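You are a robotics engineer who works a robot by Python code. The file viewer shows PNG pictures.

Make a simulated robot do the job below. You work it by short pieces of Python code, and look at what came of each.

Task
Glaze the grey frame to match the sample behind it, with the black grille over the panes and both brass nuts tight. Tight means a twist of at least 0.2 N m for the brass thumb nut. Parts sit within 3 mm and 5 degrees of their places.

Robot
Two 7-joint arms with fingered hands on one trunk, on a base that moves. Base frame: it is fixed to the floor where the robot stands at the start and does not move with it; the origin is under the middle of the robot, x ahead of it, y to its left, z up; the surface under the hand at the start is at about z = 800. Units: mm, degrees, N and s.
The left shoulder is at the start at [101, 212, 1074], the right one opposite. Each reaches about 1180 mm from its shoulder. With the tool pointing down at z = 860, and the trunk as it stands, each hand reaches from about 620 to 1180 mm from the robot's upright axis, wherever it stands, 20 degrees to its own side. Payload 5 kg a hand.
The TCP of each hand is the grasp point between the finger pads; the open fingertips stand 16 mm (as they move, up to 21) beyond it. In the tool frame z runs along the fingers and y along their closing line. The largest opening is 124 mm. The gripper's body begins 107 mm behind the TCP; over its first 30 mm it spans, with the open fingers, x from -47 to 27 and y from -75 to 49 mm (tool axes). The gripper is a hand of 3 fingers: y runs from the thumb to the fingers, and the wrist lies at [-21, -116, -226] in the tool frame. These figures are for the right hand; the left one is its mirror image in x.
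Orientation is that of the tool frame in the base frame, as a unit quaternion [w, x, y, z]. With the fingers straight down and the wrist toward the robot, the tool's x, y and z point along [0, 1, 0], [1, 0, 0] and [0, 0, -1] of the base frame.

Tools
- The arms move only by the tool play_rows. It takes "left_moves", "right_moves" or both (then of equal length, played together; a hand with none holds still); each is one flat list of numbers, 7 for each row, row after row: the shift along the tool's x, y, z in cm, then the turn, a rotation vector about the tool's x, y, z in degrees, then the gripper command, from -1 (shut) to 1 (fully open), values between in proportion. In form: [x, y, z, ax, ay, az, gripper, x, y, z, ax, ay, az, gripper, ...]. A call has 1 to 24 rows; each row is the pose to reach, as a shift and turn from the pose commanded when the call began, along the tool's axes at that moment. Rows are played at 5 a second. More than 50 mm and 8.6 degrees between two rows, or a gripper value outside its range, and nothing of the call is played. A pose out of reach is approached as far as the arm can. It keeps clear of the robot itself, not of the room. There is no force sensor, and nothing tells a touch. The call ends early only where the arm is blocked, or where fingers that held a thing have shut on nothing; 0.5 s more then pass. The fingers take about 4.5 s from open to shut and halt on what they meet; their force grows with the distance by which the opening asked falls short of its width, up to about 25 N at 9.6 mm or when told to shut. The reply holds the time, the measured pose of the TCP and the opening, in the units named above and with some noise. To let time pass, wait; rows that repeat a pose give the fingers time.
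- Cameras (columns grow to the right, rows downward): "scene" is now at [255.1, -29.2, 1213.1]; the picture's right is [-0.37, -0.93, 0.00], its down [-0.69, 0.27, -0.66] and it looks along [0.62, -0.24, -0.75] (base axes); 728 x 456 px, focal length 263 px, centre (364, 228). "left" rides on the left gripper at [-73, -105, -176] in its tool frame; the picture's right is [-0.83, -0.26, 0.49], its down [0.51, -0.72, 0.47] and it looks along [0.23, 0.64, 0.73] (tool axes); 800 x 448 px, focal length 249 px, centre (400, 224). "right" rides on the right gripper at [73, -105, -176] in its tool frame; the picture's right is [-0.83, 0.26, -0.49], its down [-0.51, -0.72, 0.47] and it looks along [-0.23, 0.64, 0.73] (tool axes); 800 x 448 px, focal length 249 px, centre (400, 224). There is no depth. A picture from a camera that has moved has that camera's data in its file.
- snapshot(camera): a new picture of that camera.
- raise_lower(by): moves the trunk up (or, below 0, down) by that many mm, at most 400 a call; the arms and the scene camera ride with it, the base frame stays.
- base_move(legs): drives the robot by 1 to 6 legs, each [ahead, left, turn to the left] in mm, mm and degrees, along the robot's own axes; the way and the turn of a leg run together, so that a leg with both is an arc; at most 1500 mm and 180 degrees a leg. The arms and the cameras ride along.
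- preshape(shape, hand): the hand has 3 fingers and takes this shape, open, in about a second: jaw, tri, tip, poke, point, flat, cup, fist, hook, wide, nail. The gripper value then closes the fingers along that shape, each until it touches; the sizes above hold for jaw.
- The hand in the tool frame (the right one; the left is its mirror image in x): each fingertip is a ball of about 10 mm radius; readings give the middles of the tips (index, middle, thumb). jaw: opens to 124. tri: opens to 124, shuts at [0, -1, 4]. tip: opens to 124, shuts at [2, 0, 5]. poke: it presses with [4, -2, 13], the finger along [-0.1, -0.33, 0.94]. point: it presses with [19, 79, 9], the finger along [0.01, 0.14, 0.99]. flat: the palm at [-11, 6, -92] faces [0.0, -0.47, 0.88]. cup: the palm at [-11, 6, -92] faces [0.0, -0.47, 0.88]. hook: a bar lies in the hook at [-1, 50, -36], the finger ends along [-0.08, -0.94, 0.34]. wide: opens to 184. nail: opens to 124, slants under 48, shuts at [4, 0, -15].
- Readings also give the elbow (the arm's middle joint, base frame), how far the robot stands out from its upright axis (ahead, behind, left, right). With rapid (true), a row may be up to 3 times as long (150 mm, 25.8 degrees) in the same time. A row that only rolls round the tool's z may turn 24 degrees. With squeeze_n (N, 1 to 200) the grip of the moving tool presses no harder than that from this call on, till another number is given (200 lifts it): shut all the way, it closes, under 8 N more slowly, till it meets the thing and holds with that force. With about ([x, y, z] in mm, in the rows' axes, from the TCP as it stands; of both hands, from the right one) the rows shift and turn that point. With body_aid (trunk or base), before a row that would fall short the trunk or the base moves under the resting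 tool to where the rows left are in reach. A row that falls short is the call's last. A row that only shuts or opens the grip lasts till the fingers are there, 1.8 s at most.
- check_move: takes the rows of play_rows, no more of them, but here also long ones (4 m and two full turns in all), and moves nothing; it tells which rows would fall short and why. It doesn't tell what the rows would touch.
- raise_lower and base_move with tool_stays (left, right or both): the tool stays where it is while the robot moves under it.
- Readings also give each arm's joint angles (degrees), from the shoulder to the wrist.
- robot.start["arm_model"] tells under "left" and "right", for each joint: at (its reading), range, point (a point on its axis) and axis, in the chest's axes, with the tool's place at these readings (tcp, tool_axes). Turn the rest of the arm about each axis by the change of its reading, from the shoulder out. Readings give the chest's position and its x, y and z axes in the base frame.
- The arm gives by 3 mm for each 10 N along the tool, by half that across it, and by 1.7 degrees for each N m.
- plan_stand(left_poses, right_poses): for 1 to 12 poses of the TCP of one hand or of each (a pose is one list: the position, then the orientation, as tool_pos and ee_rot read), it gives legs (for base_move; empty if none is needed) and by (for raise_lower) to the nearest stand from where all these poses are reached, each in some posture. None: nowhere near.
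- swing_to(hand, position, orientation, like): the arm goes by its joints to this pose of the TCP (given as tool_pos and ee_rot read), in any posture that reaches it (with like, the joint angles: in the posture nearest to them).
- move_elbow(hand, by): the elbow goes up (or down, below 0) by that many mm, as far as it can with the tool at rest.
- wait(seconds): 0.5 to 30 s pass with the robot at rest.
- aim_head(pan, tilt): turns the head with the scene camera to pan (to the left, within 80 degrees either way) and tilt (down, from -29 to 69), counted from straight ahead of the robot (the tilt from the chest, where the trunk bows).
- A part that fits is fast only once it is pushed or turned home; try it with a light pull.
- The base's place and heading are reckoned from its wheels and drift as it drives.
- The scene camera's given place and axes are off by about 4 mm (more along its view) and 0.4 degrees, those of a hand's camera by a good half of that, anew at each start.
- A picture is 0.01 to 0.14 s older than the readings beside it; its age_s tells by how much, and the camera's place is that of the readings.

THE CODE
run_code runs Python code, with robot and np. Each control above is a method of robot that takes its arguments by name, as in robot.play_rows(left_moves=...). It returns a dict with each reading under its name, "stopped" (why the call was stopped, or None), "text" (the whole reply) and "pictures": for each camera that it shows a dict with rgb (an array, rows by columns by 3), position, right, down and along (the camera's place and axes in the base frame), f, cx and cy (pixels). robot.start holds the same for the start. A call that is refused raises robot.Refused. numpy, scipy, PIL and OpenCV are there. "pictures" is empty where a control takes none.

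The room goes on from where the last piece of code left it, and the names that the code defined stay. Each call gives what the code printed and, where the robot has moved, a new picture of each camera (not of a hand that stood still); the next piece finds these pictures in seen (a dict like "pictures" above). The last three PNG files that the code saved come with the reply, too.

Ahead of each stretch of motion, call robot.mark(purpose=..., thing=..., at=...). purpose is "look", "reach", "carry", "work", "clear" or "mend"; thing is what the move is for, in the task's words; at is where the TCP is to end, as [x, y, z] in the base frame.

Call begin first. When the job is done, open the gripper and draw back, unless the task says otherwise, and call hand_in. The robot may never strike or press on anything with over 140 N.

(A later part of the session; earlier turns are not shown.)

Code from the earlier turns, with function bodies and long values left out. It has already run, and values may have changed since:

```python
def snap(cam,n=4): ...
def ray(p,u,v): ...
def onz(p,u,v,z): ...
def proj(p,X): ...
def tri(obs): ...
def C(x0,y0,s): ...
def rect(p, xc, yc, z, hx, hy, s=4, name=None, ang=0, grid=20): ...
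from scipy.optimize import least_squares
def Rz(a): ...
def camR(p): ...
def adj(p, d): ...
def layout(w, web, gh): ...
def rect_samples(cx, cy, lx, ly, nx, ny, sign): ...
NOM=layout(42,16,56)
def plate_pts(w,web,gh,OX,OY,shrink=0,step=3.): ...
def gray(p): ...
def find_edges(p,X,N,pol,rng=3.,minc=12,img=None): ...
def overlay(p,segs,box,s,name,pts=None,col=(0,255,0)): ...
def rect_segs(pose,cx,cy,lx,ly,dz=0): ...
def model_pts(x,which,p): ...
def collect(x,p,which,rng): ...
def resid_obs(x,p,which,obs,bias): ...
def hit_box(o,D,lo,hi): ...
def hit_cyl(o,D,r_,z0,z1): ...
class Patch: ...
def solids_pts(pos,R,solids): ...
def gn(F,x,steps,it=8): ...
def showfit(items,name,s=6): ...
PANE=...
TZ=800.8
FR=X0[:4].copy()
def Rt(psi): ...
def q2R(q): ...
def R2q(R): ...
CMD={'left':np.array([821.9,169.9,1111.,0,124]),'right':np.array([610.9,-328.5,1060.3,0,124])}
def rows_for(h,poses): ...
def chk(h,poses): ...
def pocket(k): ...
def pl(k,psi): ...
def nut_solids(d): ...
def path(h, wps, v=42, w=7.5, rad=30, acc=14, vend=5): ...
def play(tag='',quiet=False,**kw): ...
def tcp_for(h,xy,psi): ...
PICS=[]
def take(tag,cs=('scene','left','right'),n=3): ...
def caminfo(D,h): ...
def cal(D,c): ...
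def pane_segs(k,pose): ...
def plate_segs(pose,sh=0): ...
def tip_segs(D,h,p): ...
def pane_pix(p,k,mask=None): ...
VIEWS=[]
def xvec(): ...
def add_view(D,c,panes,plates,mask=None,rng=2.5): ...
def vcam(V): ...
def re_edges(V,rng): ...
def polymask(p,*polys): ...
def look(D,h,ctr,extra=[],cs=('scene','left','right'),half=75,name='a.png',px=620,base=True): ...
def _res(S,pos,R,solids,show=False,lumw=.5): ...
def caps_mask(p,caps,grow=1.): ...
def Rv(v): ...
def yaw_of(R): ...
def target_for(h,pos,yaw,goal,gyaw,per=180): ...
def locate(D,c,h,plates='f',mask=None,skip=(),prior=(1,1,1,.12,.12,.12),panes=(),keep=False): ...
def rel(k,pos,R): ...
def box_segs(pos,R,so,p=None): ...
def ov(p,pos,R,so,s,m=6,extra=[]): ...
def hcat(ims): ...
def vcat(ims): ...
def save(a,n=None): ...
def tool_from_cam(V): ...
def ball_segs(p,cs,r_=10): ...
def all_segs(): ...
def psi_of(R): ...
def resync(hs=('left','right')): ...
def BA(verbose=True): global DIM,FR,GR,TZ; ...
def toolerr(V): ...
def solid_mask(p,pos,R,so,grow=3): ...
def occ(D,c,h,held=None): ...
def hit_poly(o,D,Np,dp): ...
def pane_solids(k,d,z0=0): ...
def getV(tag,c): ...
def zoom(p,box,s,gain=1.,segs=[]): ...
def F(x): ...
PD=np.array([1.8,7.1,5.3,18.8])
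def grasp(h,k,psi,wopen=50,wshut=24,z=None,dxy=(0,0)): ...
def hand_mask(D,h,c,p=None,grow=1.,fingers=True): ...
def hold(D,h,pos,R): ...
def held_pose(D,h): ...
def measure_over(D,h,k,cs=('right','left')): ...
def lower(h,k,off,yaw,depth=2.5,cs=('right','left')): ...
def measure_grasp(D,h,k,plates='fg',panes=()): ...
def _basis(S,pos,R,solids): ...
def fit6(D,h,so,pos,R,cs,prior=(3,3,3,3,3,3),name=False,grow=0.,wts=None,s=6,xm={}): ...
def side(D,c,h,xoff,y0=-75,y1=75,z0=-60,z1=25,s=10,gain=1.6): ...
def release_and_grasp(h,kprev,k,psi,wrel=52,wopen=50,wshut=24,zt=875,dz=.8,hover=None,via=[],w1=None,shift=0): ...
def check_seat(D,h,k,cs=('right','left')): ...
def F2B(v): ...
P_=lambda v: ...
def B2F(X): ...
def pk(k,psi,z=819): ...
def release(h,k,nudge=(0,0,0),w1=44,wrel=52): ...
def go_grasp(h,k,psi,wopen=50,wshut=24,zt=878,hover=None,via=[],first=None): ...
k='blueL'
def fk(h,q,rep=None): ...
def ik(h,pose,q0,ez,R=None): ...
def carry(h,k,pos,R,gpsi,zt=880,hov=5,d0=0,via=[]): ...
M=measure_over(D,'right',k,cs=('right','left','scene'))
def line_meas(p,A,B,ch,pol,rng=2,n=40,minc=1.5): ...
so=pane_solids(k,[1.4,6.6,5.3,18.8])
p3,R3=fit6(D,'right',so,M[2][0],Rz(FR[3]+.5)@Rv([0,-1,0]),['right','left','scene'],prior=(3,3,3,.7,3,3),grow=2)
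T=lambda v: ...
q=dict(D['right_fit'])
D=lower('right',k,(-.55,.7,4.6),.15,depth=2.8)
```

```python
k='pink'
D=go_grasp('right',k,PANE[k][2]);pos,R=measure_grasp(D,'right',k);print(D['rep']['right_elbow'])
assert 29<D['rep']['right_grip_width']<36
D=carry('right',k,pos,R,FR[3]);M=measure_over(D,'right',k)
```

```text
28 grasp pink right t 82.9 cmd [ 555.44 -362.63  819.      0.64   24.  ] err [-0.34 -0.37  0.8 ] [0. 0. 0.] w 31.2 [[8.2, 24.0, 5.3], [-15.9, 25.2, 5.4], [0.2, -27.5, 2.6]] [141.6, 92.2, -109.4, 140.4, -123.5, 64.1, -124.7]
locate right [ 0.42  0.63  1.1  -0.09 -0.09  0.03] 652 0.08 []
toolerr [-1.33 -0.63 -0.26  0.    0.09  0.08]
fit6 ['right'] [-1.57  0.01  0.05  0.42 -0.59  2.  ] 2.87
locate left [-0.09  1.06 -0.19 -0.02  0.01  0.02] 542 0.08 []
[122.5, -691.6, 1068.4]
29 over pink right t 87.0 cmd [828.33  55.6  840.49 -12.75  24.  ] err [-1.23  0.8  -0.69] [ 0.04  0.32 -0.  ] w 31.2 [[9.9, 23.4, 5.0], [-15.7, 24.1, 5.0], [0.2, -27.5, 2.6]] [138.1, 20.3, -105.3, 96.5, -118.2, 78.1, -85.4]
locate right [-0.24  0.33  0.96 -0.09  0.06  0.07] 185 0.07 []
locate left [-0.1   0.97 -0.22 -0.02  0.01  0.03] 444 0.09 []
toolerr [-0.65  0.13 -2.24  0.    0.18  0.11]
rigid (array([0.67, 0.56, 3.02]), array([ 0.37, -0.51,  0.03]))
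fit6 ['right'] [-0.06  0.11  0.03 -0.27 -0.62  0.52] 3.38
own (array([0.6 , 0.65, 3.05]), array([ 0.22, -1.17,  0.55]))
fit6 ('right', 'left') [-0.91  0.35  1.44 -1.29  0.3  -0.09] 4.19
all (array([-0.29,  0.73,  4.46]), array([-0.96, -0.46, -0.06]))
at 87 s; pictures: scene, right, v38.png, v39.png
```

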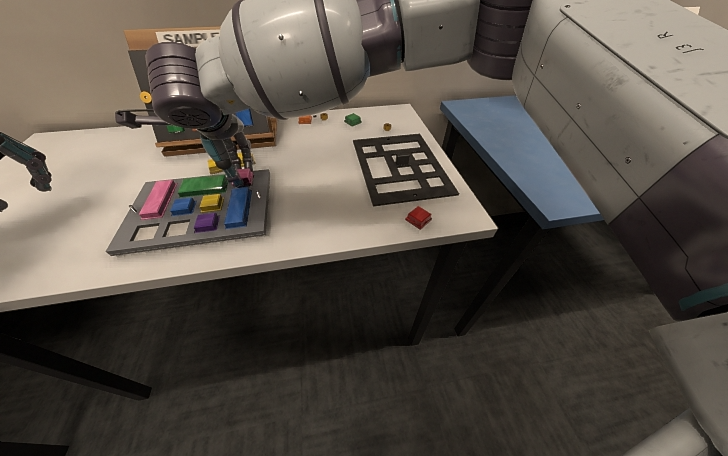

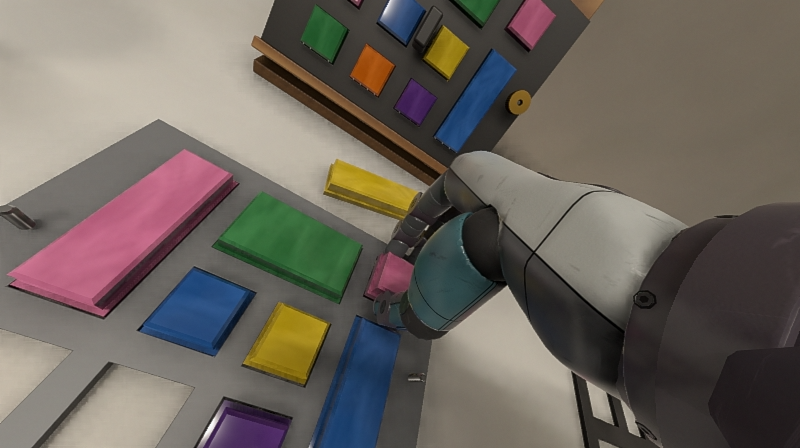

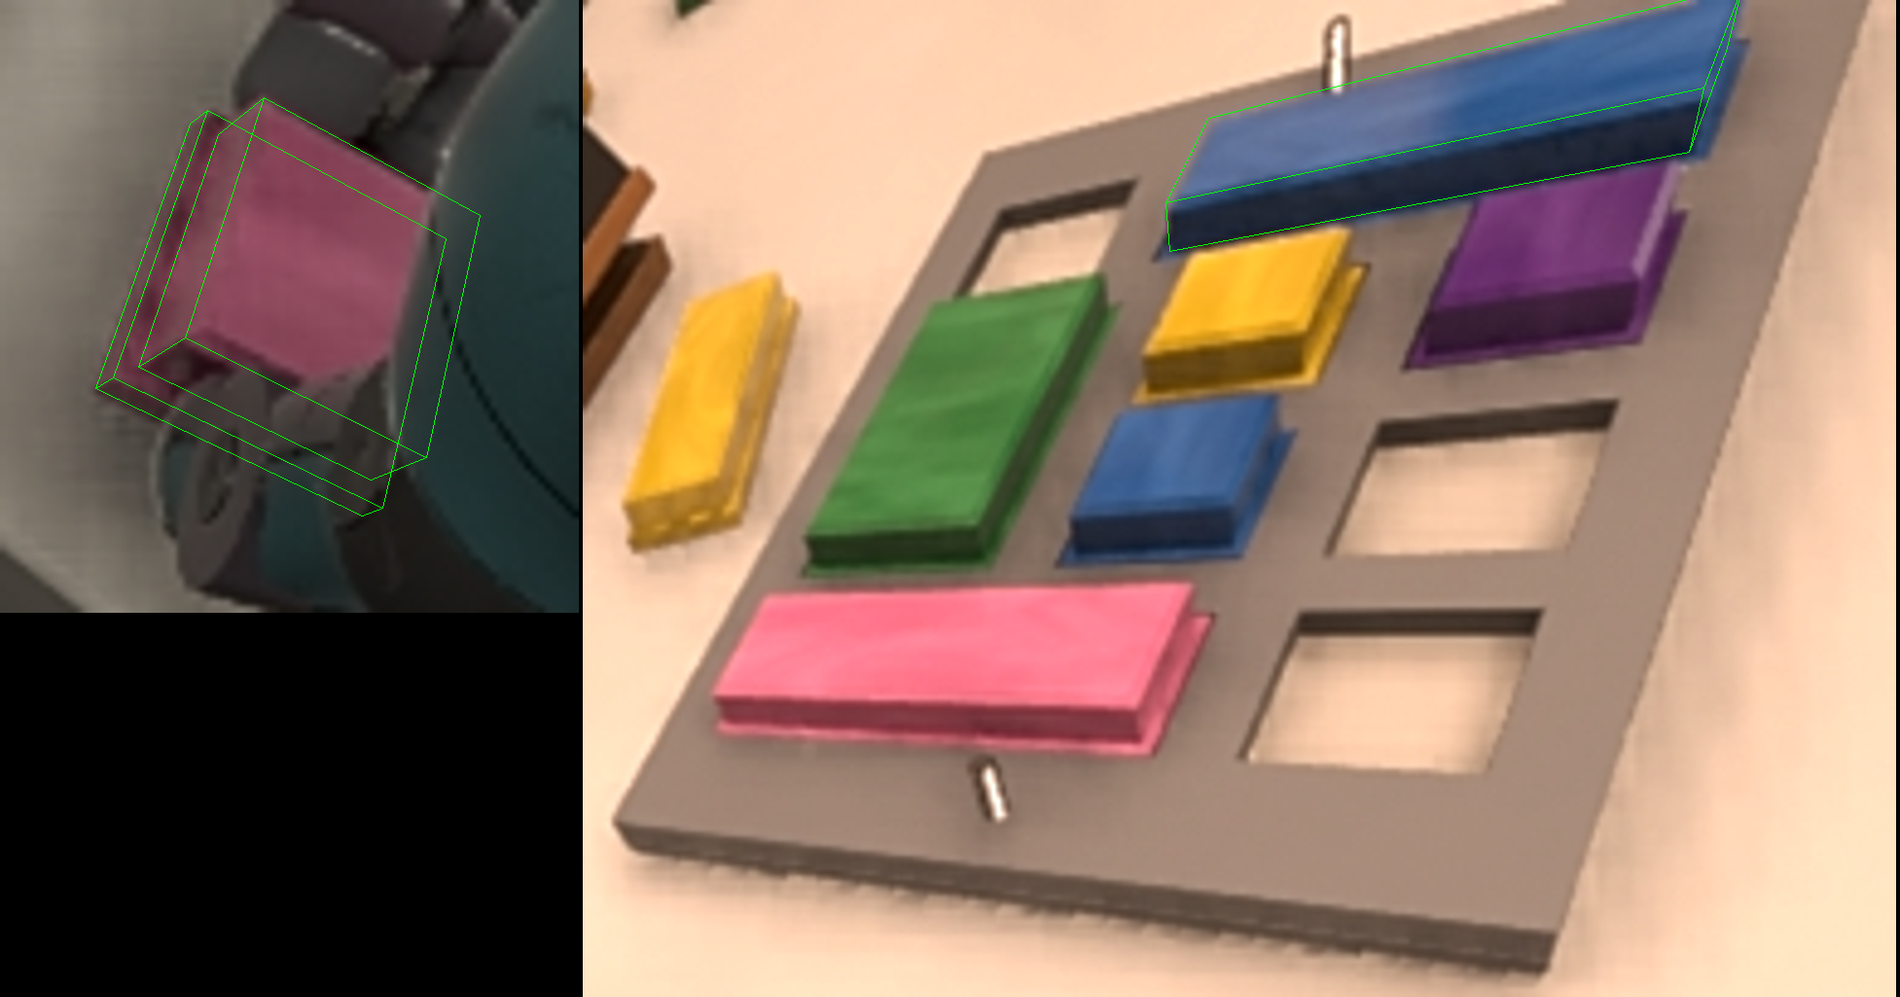

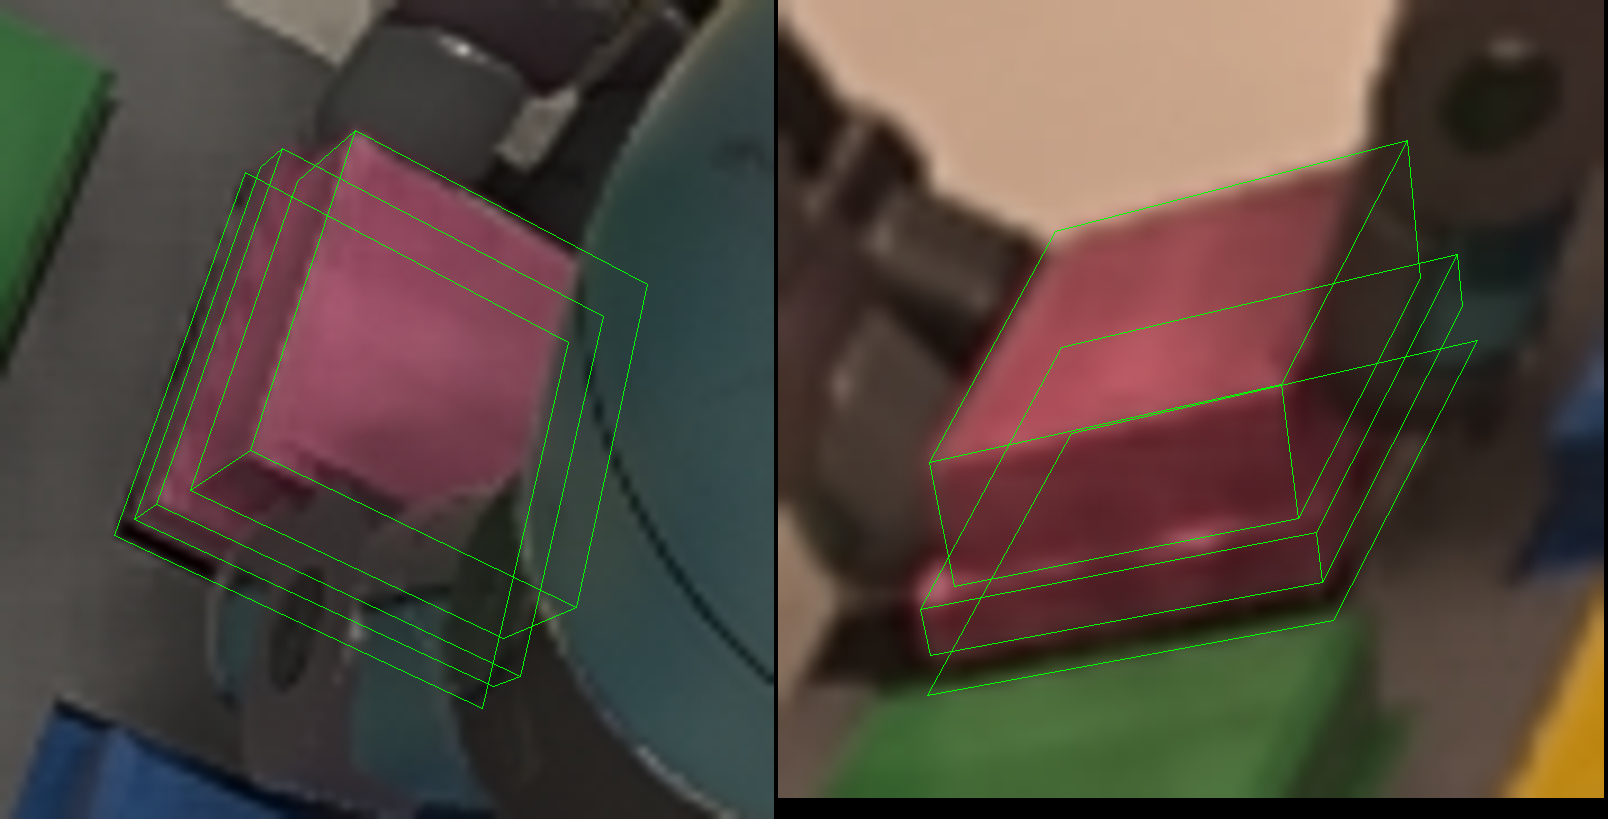

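```python
hold(D,'right',pocket(k)+Rz(FR[3])@[.1,.8,3.9],M[0][1])
D=lower('right',k,(.1,.8,3.9),.2,depth=2.8)
```

```text
30 in pink right t 87.9 cmd [828.09  54.84 833.79 -12.95  24.  ] err [-0.09  0.26  0.91] [0.11 0.23 0.2 ] w 31.2 [[9.9, 23.4, 5.0], [-15.7, 24.1, 5.0], [0.2, -27.5, 2.6]] [137.8, 20.3, -105.5, 96.6, -118.7, 77.9, -85.1]
locate right [-0.24 -0.12  0.49 -0.    0.    0.02] 181 0.07 []
locate left [-0.14  1.05 -0.15 -0.02  0.01  0.02] 439 0.1 []
toolerr [-0.43 -0.05 -1.02  0.05  0.08  0.3 ]
rigid (array([ 0.27, -0.11, -1.59]), array([ 0.43, -0.6 ,  0.01]))
at 88 s; pictures: scene, right, v40.png
```

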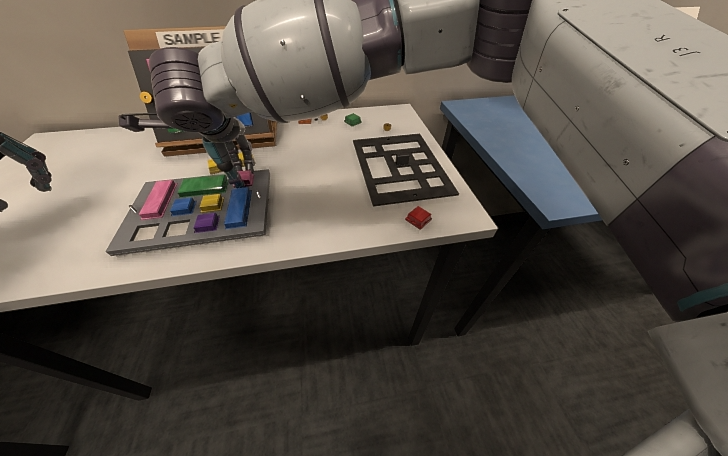

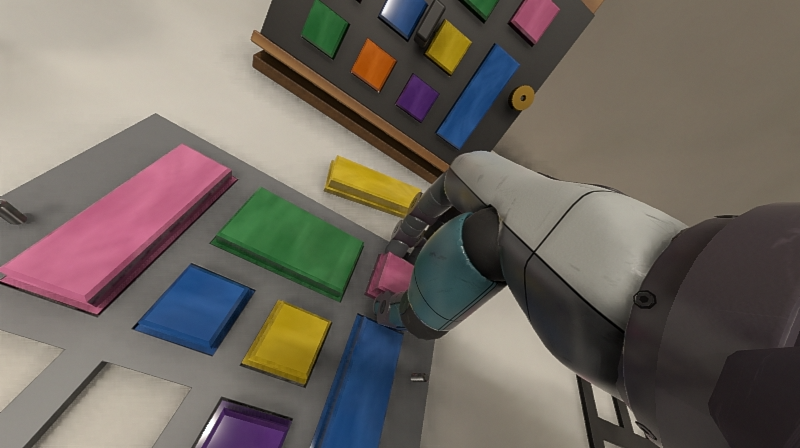

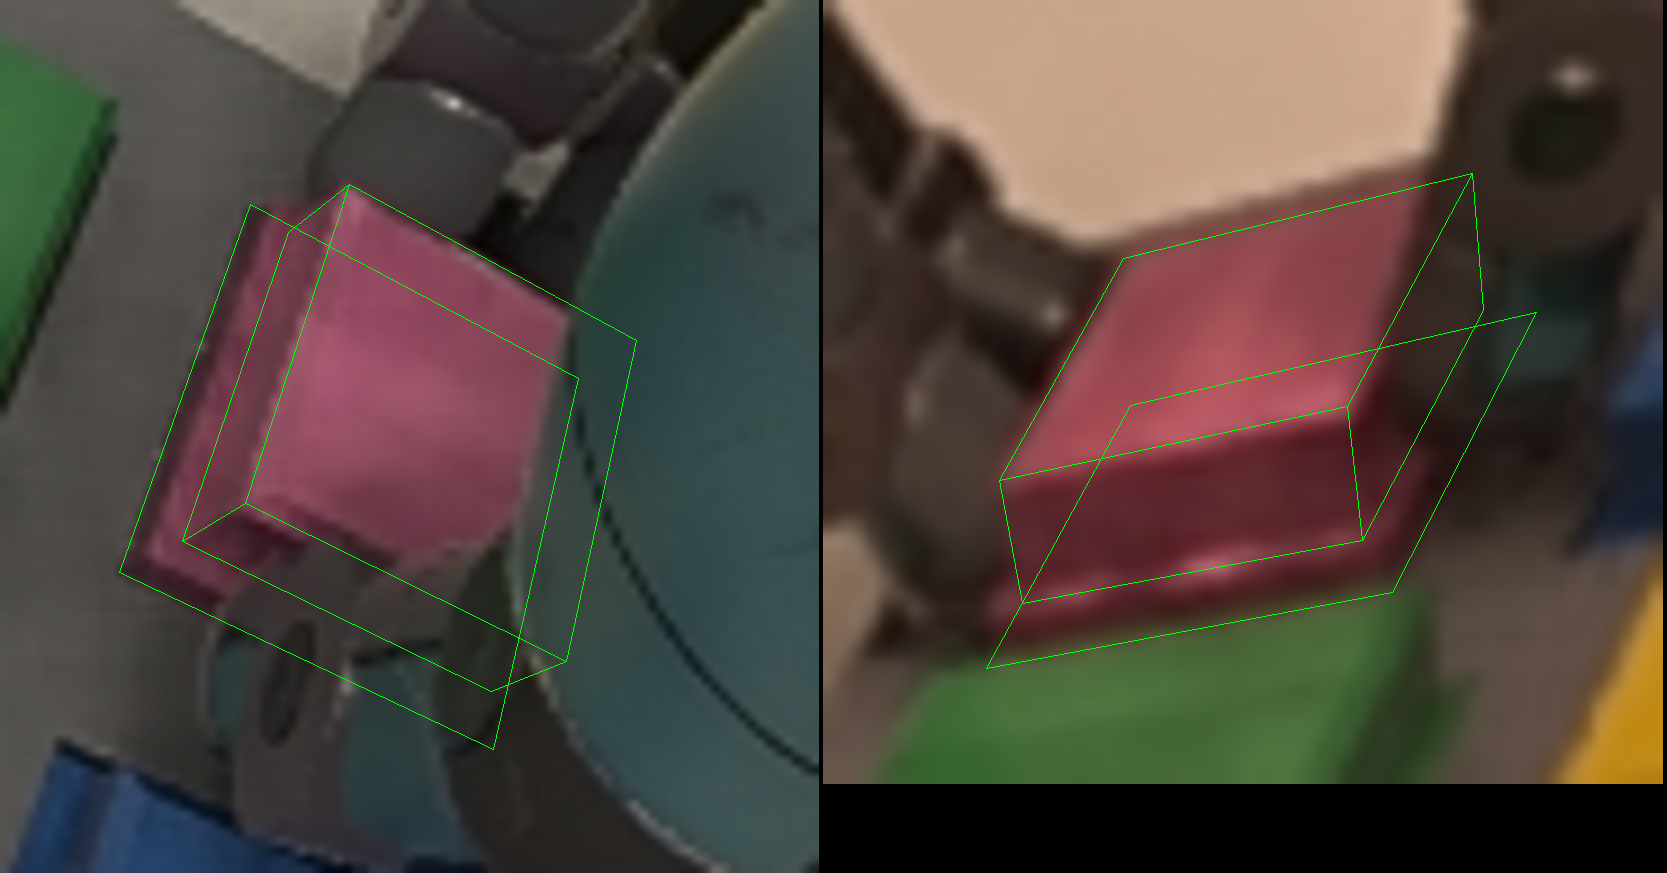

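```python
ok=release('right','pink',(0,.1,-1.2),w1=46,wrel=50);print(ok);assert ok
k='green';ZG=819.8
D=go_grasp('right',k,PANE[k][2]-90);pos,R=measure_grasp(D,'right',k,plates='')
assert 29<D['rep']['right_grip_width']<36
VIEWS.pop()
```

```text
31 release pink right t 89.9 cmd [828.1   54.94 858.59 -12.95  50.  ] err [ 1.6  -0.54  0.81] [ 0.16 -0.02  0.13] w 53.0 [[8.6, 34.6, 5.0], [-15.9, 36.0, 4.7], [1.1, -39.2, 4.0]] [139.2, 20.7, -104.4, 96.5, -117.1, 78.8, -86.4]
locate right [-1.18  0.55  0.48 -0.05  0.02  0.07] 209 0.08 []
locate left [-0.06  1.08 -0.36 -0.01  0.    0.03] 461 0.09 []
fit6 ('right', 'left') [-0.65 -0.17 -0.16 -1.52 -0.22  0.13] 4.28
seat pink (array([-0.61, -0.29, -5.16]), array([-1.46, -0.51,  0.13]))
True
32 grasp green right t 94.6 cmd [1044.81 -298.51  819.8   -71.18   24.  ] err [-0.61  0.51  1.  ] [-0.11 -0.02 -0.07] w 31.8 [[8.5, 24.9, 5.4], [-15.4, 25.0, 5.5], [0.3, -25.4, 3.0]] [130.4, 18.0, -106.8, 41.4, -113.0, 85.9, -82.9]
locate right [0. 0. 0. 0. 0. 0.] 0  []
toolerr [-0.76 -1.54 -0.55 -0.15 -0.12 -0.09]
fit6 ['right'] [-0.11 -2.33  0.05 -0.08 -0.48 -0.88] 2.48
locate left [-0.24  1.07 -0.22 -0.02  0.02  0.04] 488 0.08 []
at 95 s; pictures: scene, right, v41.png, v42.png
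```

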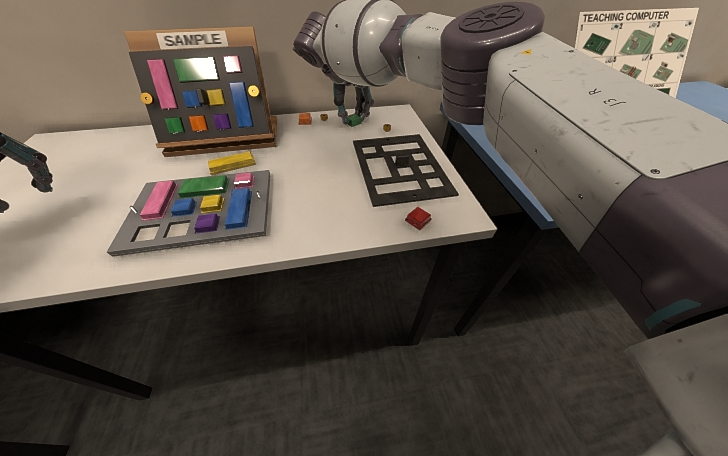

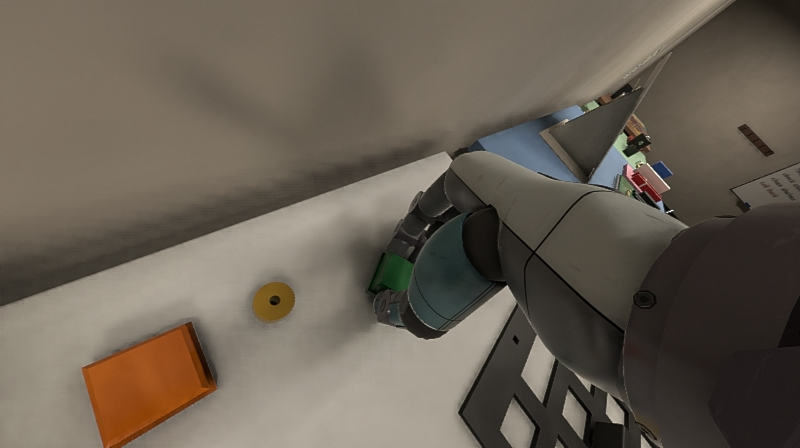

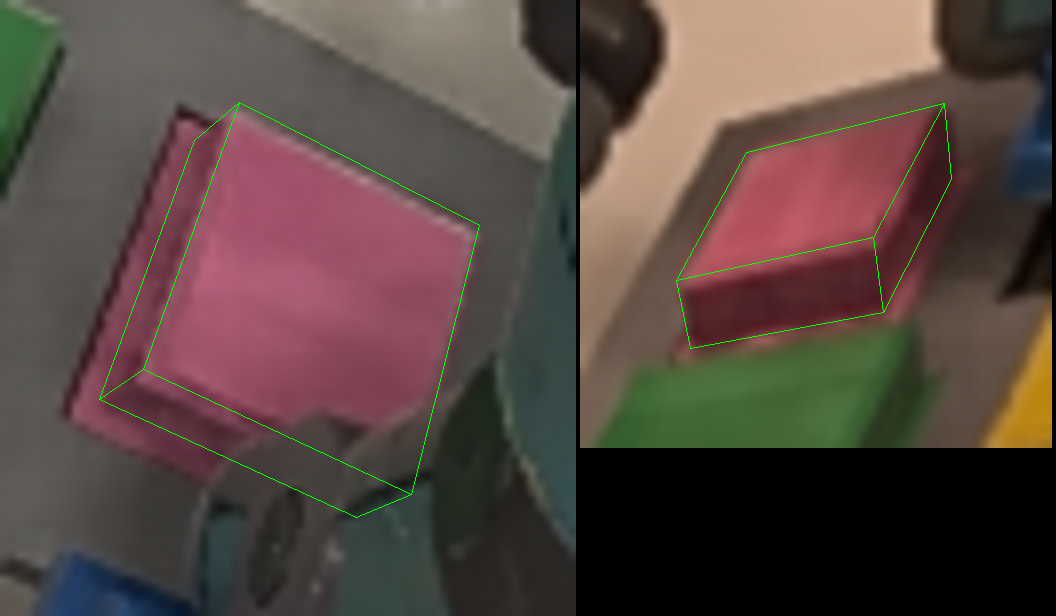

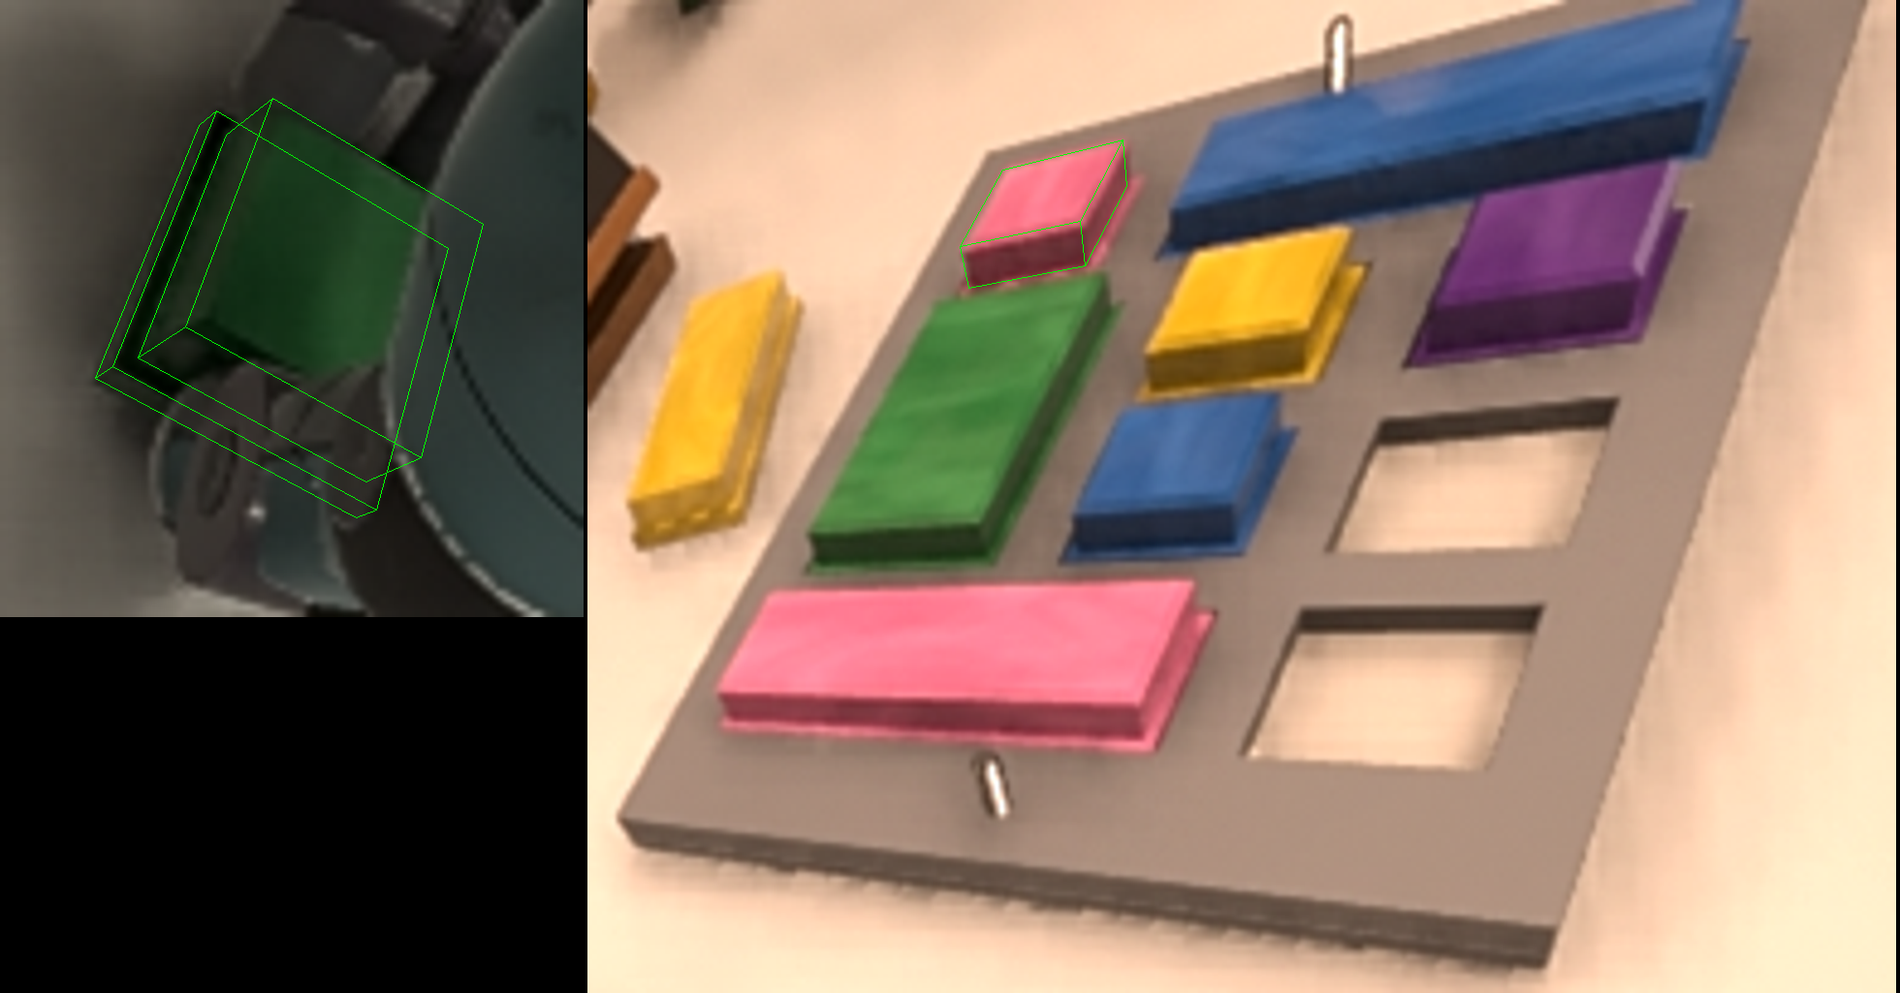

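```python
V=locate(D,'right','right','g',mask=occ(D,'right','right'),panes=['orange'],keep=True);print(toolerr(V))
pos,R=fit6(D,'right',pane_solids(k,PD),np.r_[pos[:2],TZ],R,['right'],prior=(3,3,.3,1,1,3));hold(D,'right',pos,R)
D=carry('right',k,pos-toolerr(V)[:3]*[1,1,0],R,FR[3],hov=5.5);M=measure_over(D,'right',k)
```

```text
locate right [-0.32  0.18  0.28 -0.1   0.02  0.07] 232 0.24 [-0.   -0.03]
[-0.96 -1.24 -1.1  -0.1  -0.1  -0.2 ]
fit6 ['right'] [-0.09  0.66  0.03 -0.07 -0.33 -0.02] 2.41
33 over green right t 99.2 cmd [730.64 250.75 841.82  -9.86  24.  ] err [0.96 1.05 0.38] [-0.16  0.01 -0.28] w 30.8 [[7.6, 24.1, 5.4], [-14.8, 24.7, 4.4], [-0.1, -25.6, 2.4]] [137.4, 0.3, -102.3, 91.8, -115.9, 85.9, -75.3]
locate right [-0.28  0.64  0.52 -0.03 -0.01  0.12] 248 0.05 []
locate left [-0.11  0.91 -0.48 -0.04 -0.01  0.04] 297 0.07 []
toolerr [ 1.29  1.56 -1.96 -0.21  0.1  -0.23]
rigid (array([0.92, 1.68, 4.65]), array([-0.21, -0.42, -0.03]))
fit6 ['right'] [-0.61  0.82  0.    0.25 -0.15 -0.11] 3.17
own (array([0.17, 2.37, 4.65]), array([-0.31, -0.7 , -0.15]))
fit6 ('right', 'left') [-1.5   0.48  1.12 -0.39  1.14  0.13] 3.73
all (array([-0.65,  1.87,  5.77]), array([0.84, 0.18, 0.09]))
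at 99 s; pictures: scene, right, v43.png
```

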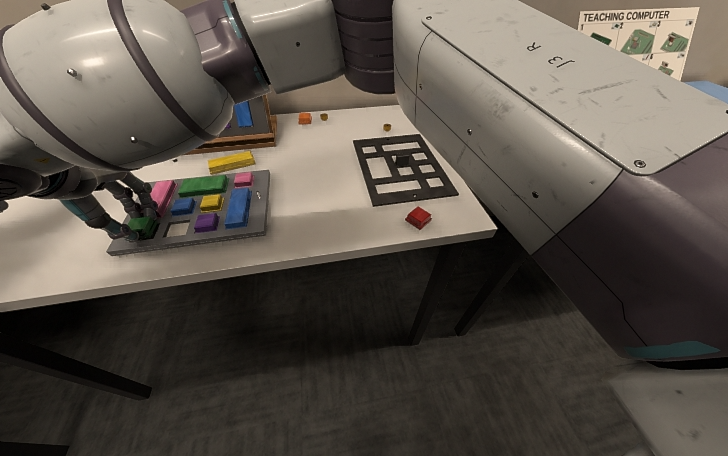

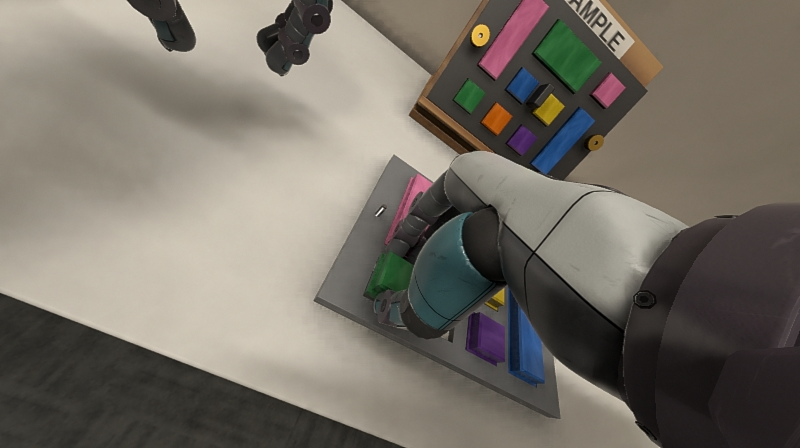

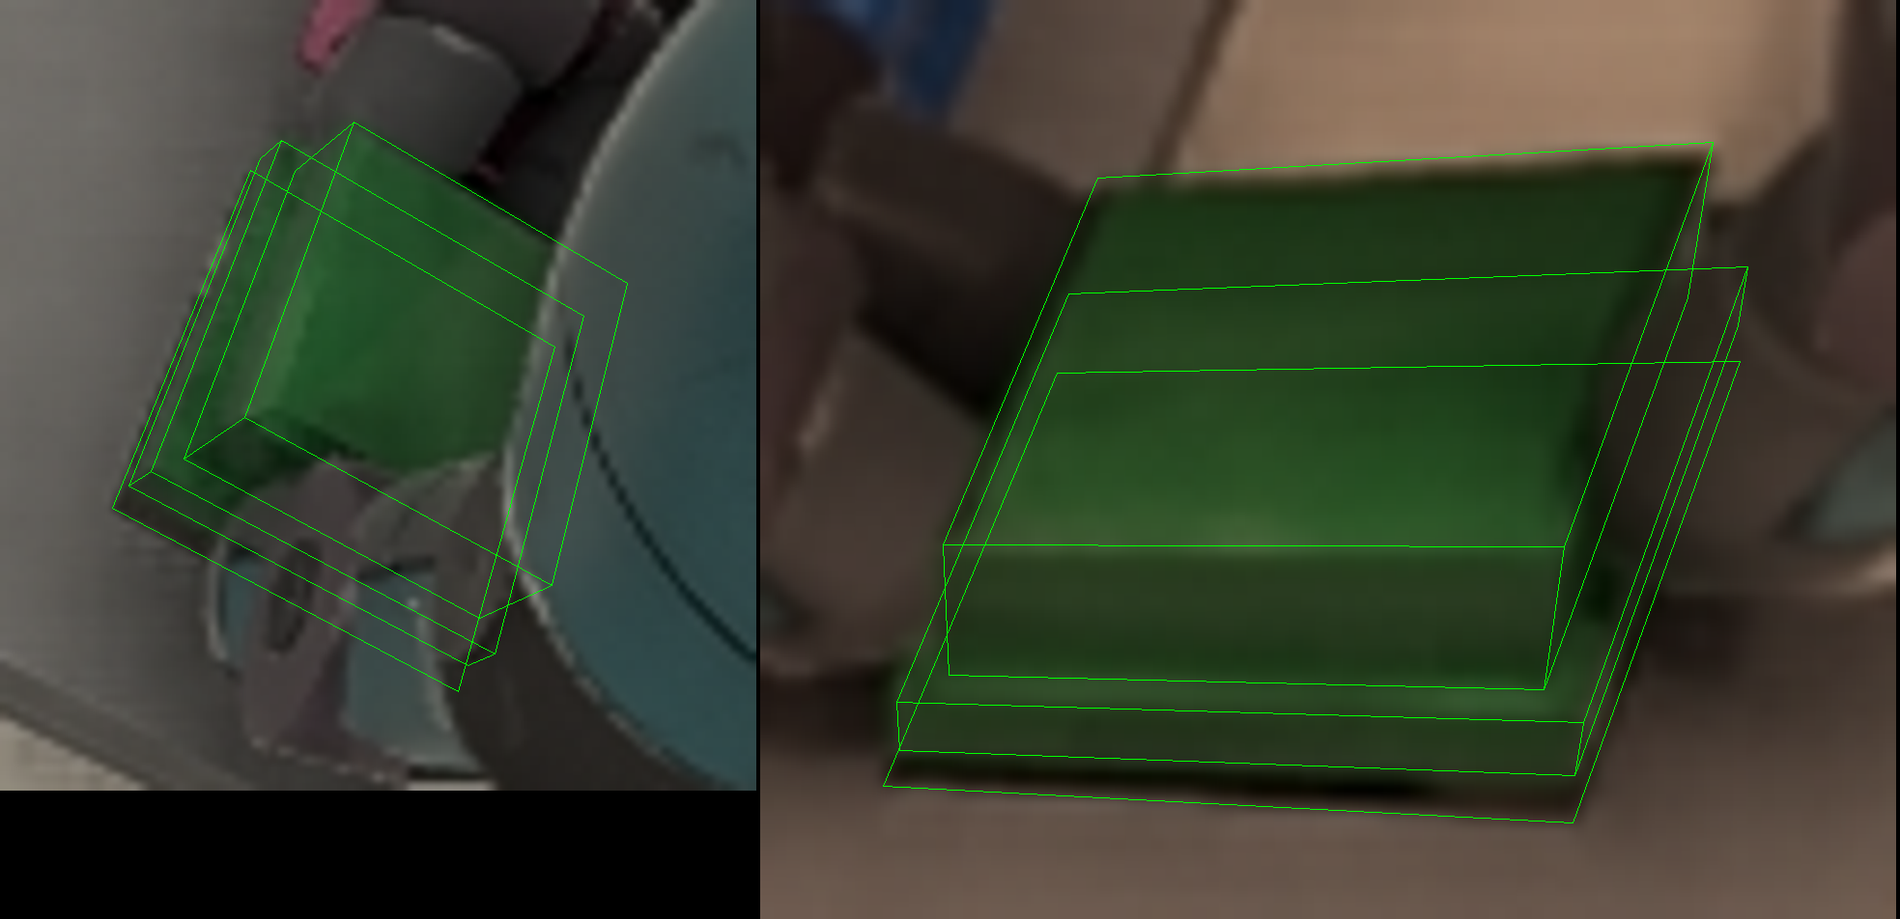

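```python
hold(D,'right',pocket(k)+Rz(FR[3])@[-.4,2.25,5.5],M[0][1])
D=lower('right',k,(-.4,2.15,5.5),0,depth=2.6)
```

```text
34 in green right t 100.1 cmd [730.63 248.56 833.72  -9.86  24.  ] err [ 0.77 -0.26  1.78] [-0.16  0.01 -0.12] w 30.8 [[7.6, 24.1, 5.4], [-15.2, 23.7, 5.3], [0.1, -26.8, 3.2]] [137.2, 0.7, -102.6, 92.4, -116.5, 85.6, -75.0]
locate right [-1.05 -0.92  0.38 -0.05 -0.01  0.09] 242 0.05 []
locate left [-0.56 -0.19  0.44 -0.07 -0.06  0.02] 301 0.08 []
toolerr [ 0.61  0.83  1.28 -0.19 -0.16 -0.08]
rigid (array([-0.45, -0.72,  0.62]), array([-0.47, -0.49,  0.11]))
at 100 s; pictures: scene, right, v44.png
```

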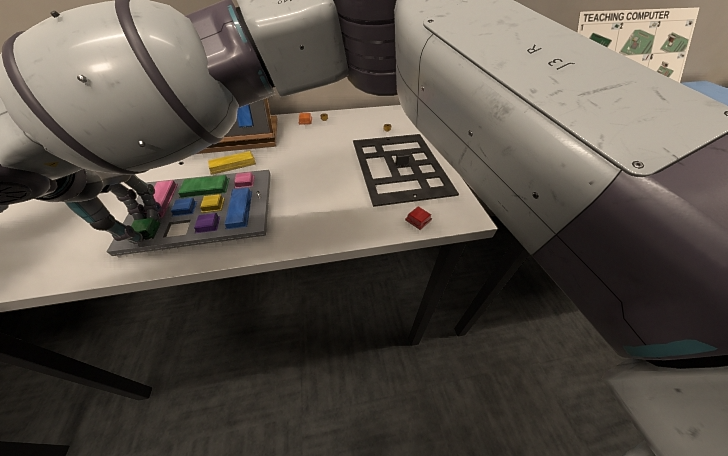

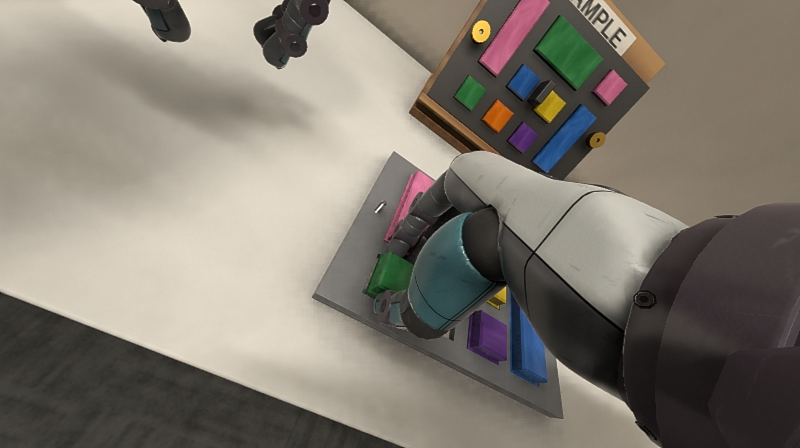

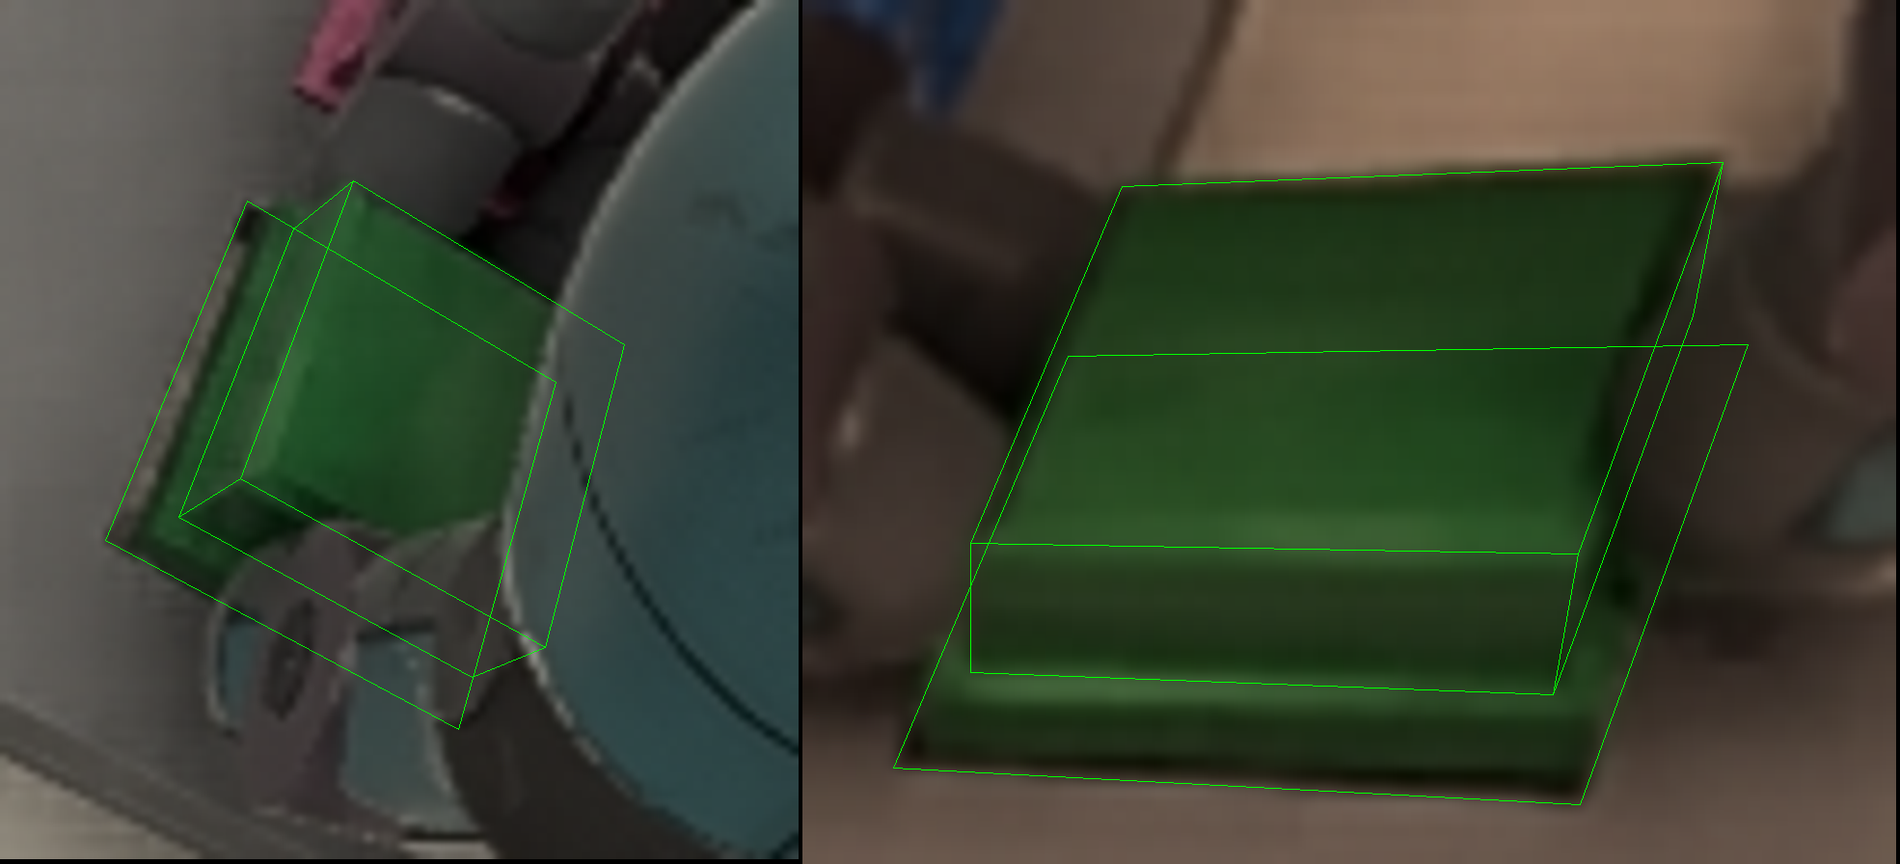

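```python
def relower(h,k,d,up,down,cs=('right','left')):
    c=CMD[h].copy();t1=c.copy();t1[2]+=up;t2=t1.copy();t2[:3]+=Rz(FR[3])@[d[0],d[1],0];t3=t2.copy();t3[2]-=down/2;t4=t2.copy();t4[2]-=down
    play('in2 '+k,**{h:[t1,t2,t3,t4]});D=take('in2 '+k)
    so=pane_solids(k,PD);hp=held_pose(D,h)+(so,)
    for c in cs: locate(D,c,h,'f',mask=occ(D,c,h,hp))
    print('toolerr',toolerr(D[h+'_V']));p0,R_=held_pose(D,h);print('rigid',rel(k,p0,R_))
    save(hcat([ov(D[c+'_fit'],p0,R_,so[1:],9 if c==h else 14,m=20 if c==h else 12,extra=rect_segs(FR,*NOM[k])) for c in cs]))
    return D
print(PICS[-1]['left']['position'],PICS[-2]['left']['position'])
D=relower('right',k,(.3,1.0),3,3.2)
```

```text
[ 725.8  473.4 1058.1] [ 727.3  471.7 1058.2]
35 in2 green right t 101.2 cmd [731.12 249.49 833.52  -9.86  24.  ] err [ 0.58 -0.79  1.78] [-0.32  0.03 -0.28] w 30.8 [[7.6, 24.1, 5.4], [-15.2, 23.7, 5.3], [0.1, -26.8, 3.2]] [137.2, 0.6, -102.7, 92.3, -116.4, 85.7, -75.0]
locate right [-0.88  0.11  0.44 -0.02 -0.08 -0.01] 243 0.06 []
locate left [-0.53 -0.16  0.35 -0.07 -0.07  0.02] 302 0.07 []
toolerr [ 0.51  0.28  1.28 -0.25 -0.08 -0.15]
rigid (array([-0.17, -0.3 ,  0.44]), array([-0.4 , -0.42,  0.05]))
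at 101 s; pictures: scene, v45.png
```

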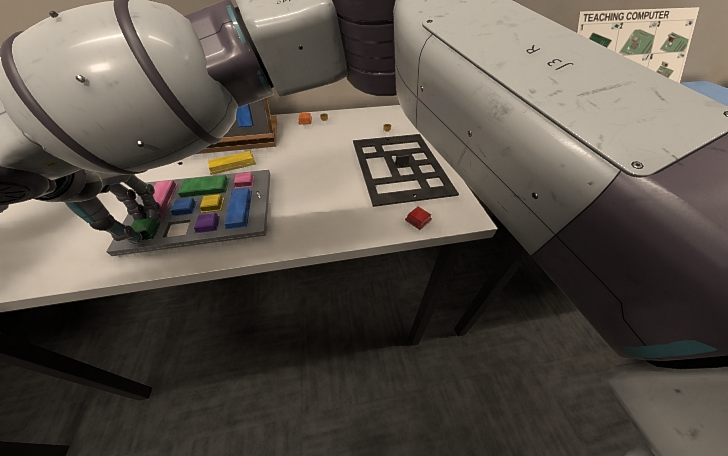

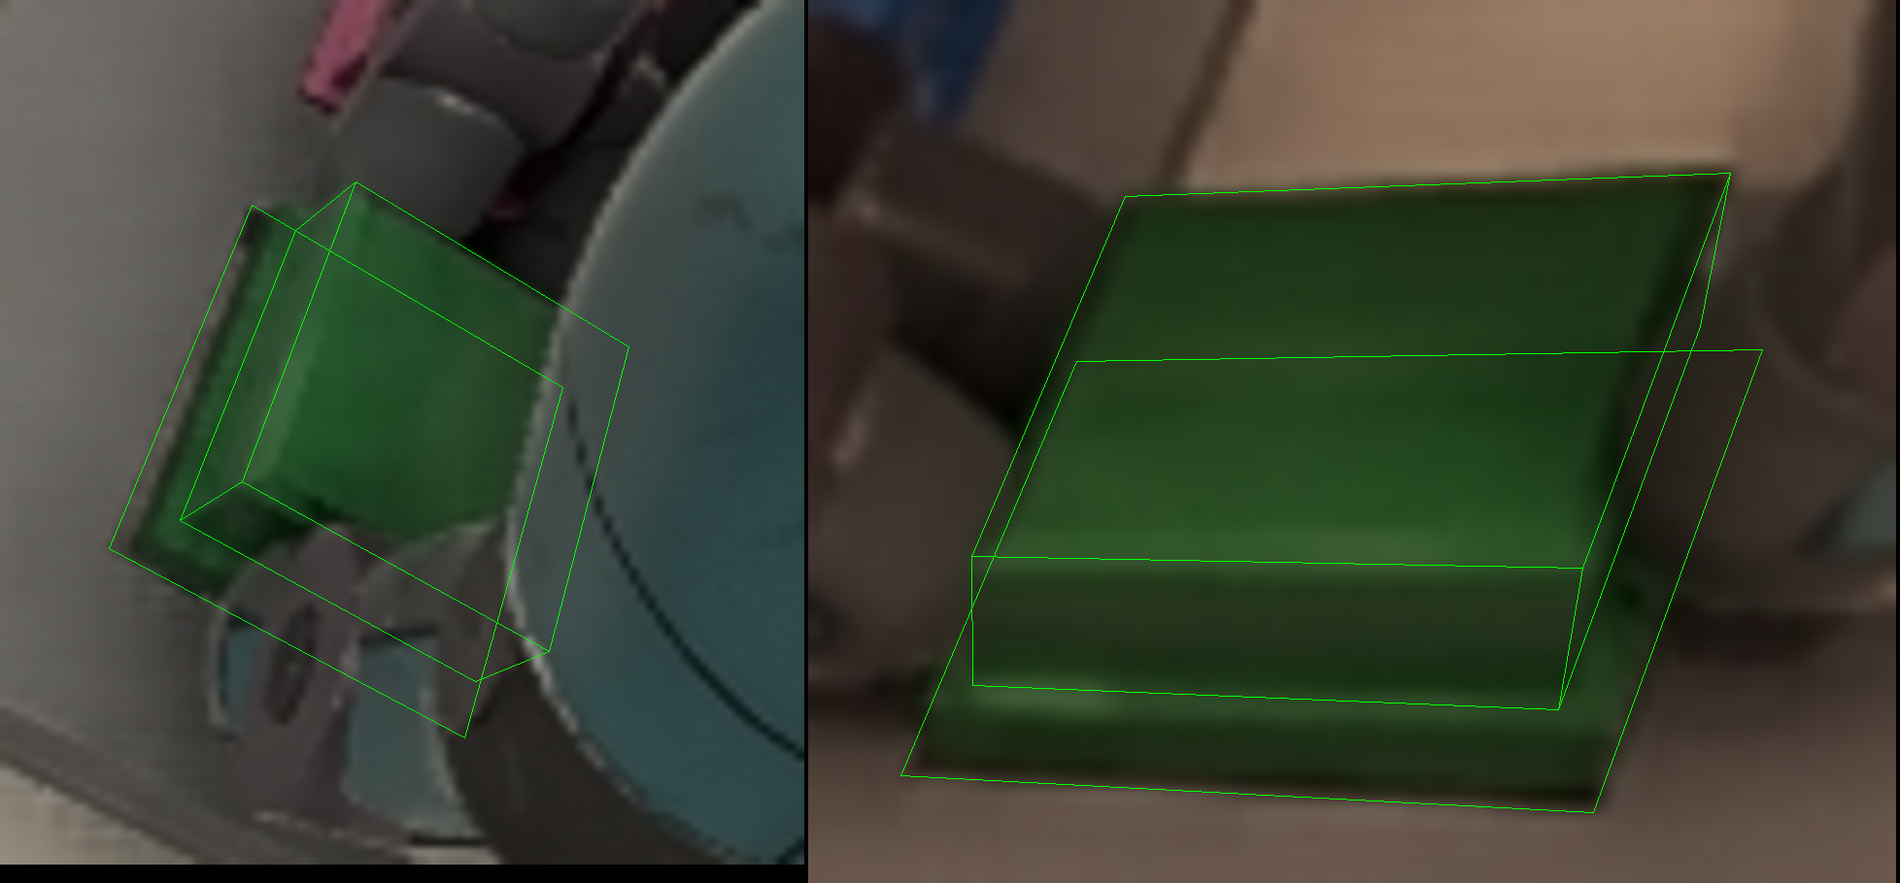

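```python
D=relower('right',k,(0,1.0),4,4)
```

```text
36 in2 green right t 102.3 cmd [731.3  250.47 833.52  -9.86  24.  ] err [-1.2  -0.17  2.88] [-0.32  0.03 -0.28] w 30.7 [[7.6, 24.1, 5.4], [-15.2, 23.7, 5.3], [0.1, -26.8, 3.2]] [137.1, 0.4, -102.7, 92.1, -116.4, 85.7, -74.9]
locate right [-0.46 -0.32  0.64  0.07 -0.08 -0.02] 245 0.05 []
locate left [ 0.47  0.29 -0.57 -0.    0.02 -0.04] 306 0.07 []
toolerr [ 0.31  0.03  0.65 -0.3  -0.15 -0.23]
rigid (array([-0.3,  0.4, -0.2]), array([-0.47, -0.38, -0.04]))
at 102 s; pictures: scene, v46.png
```

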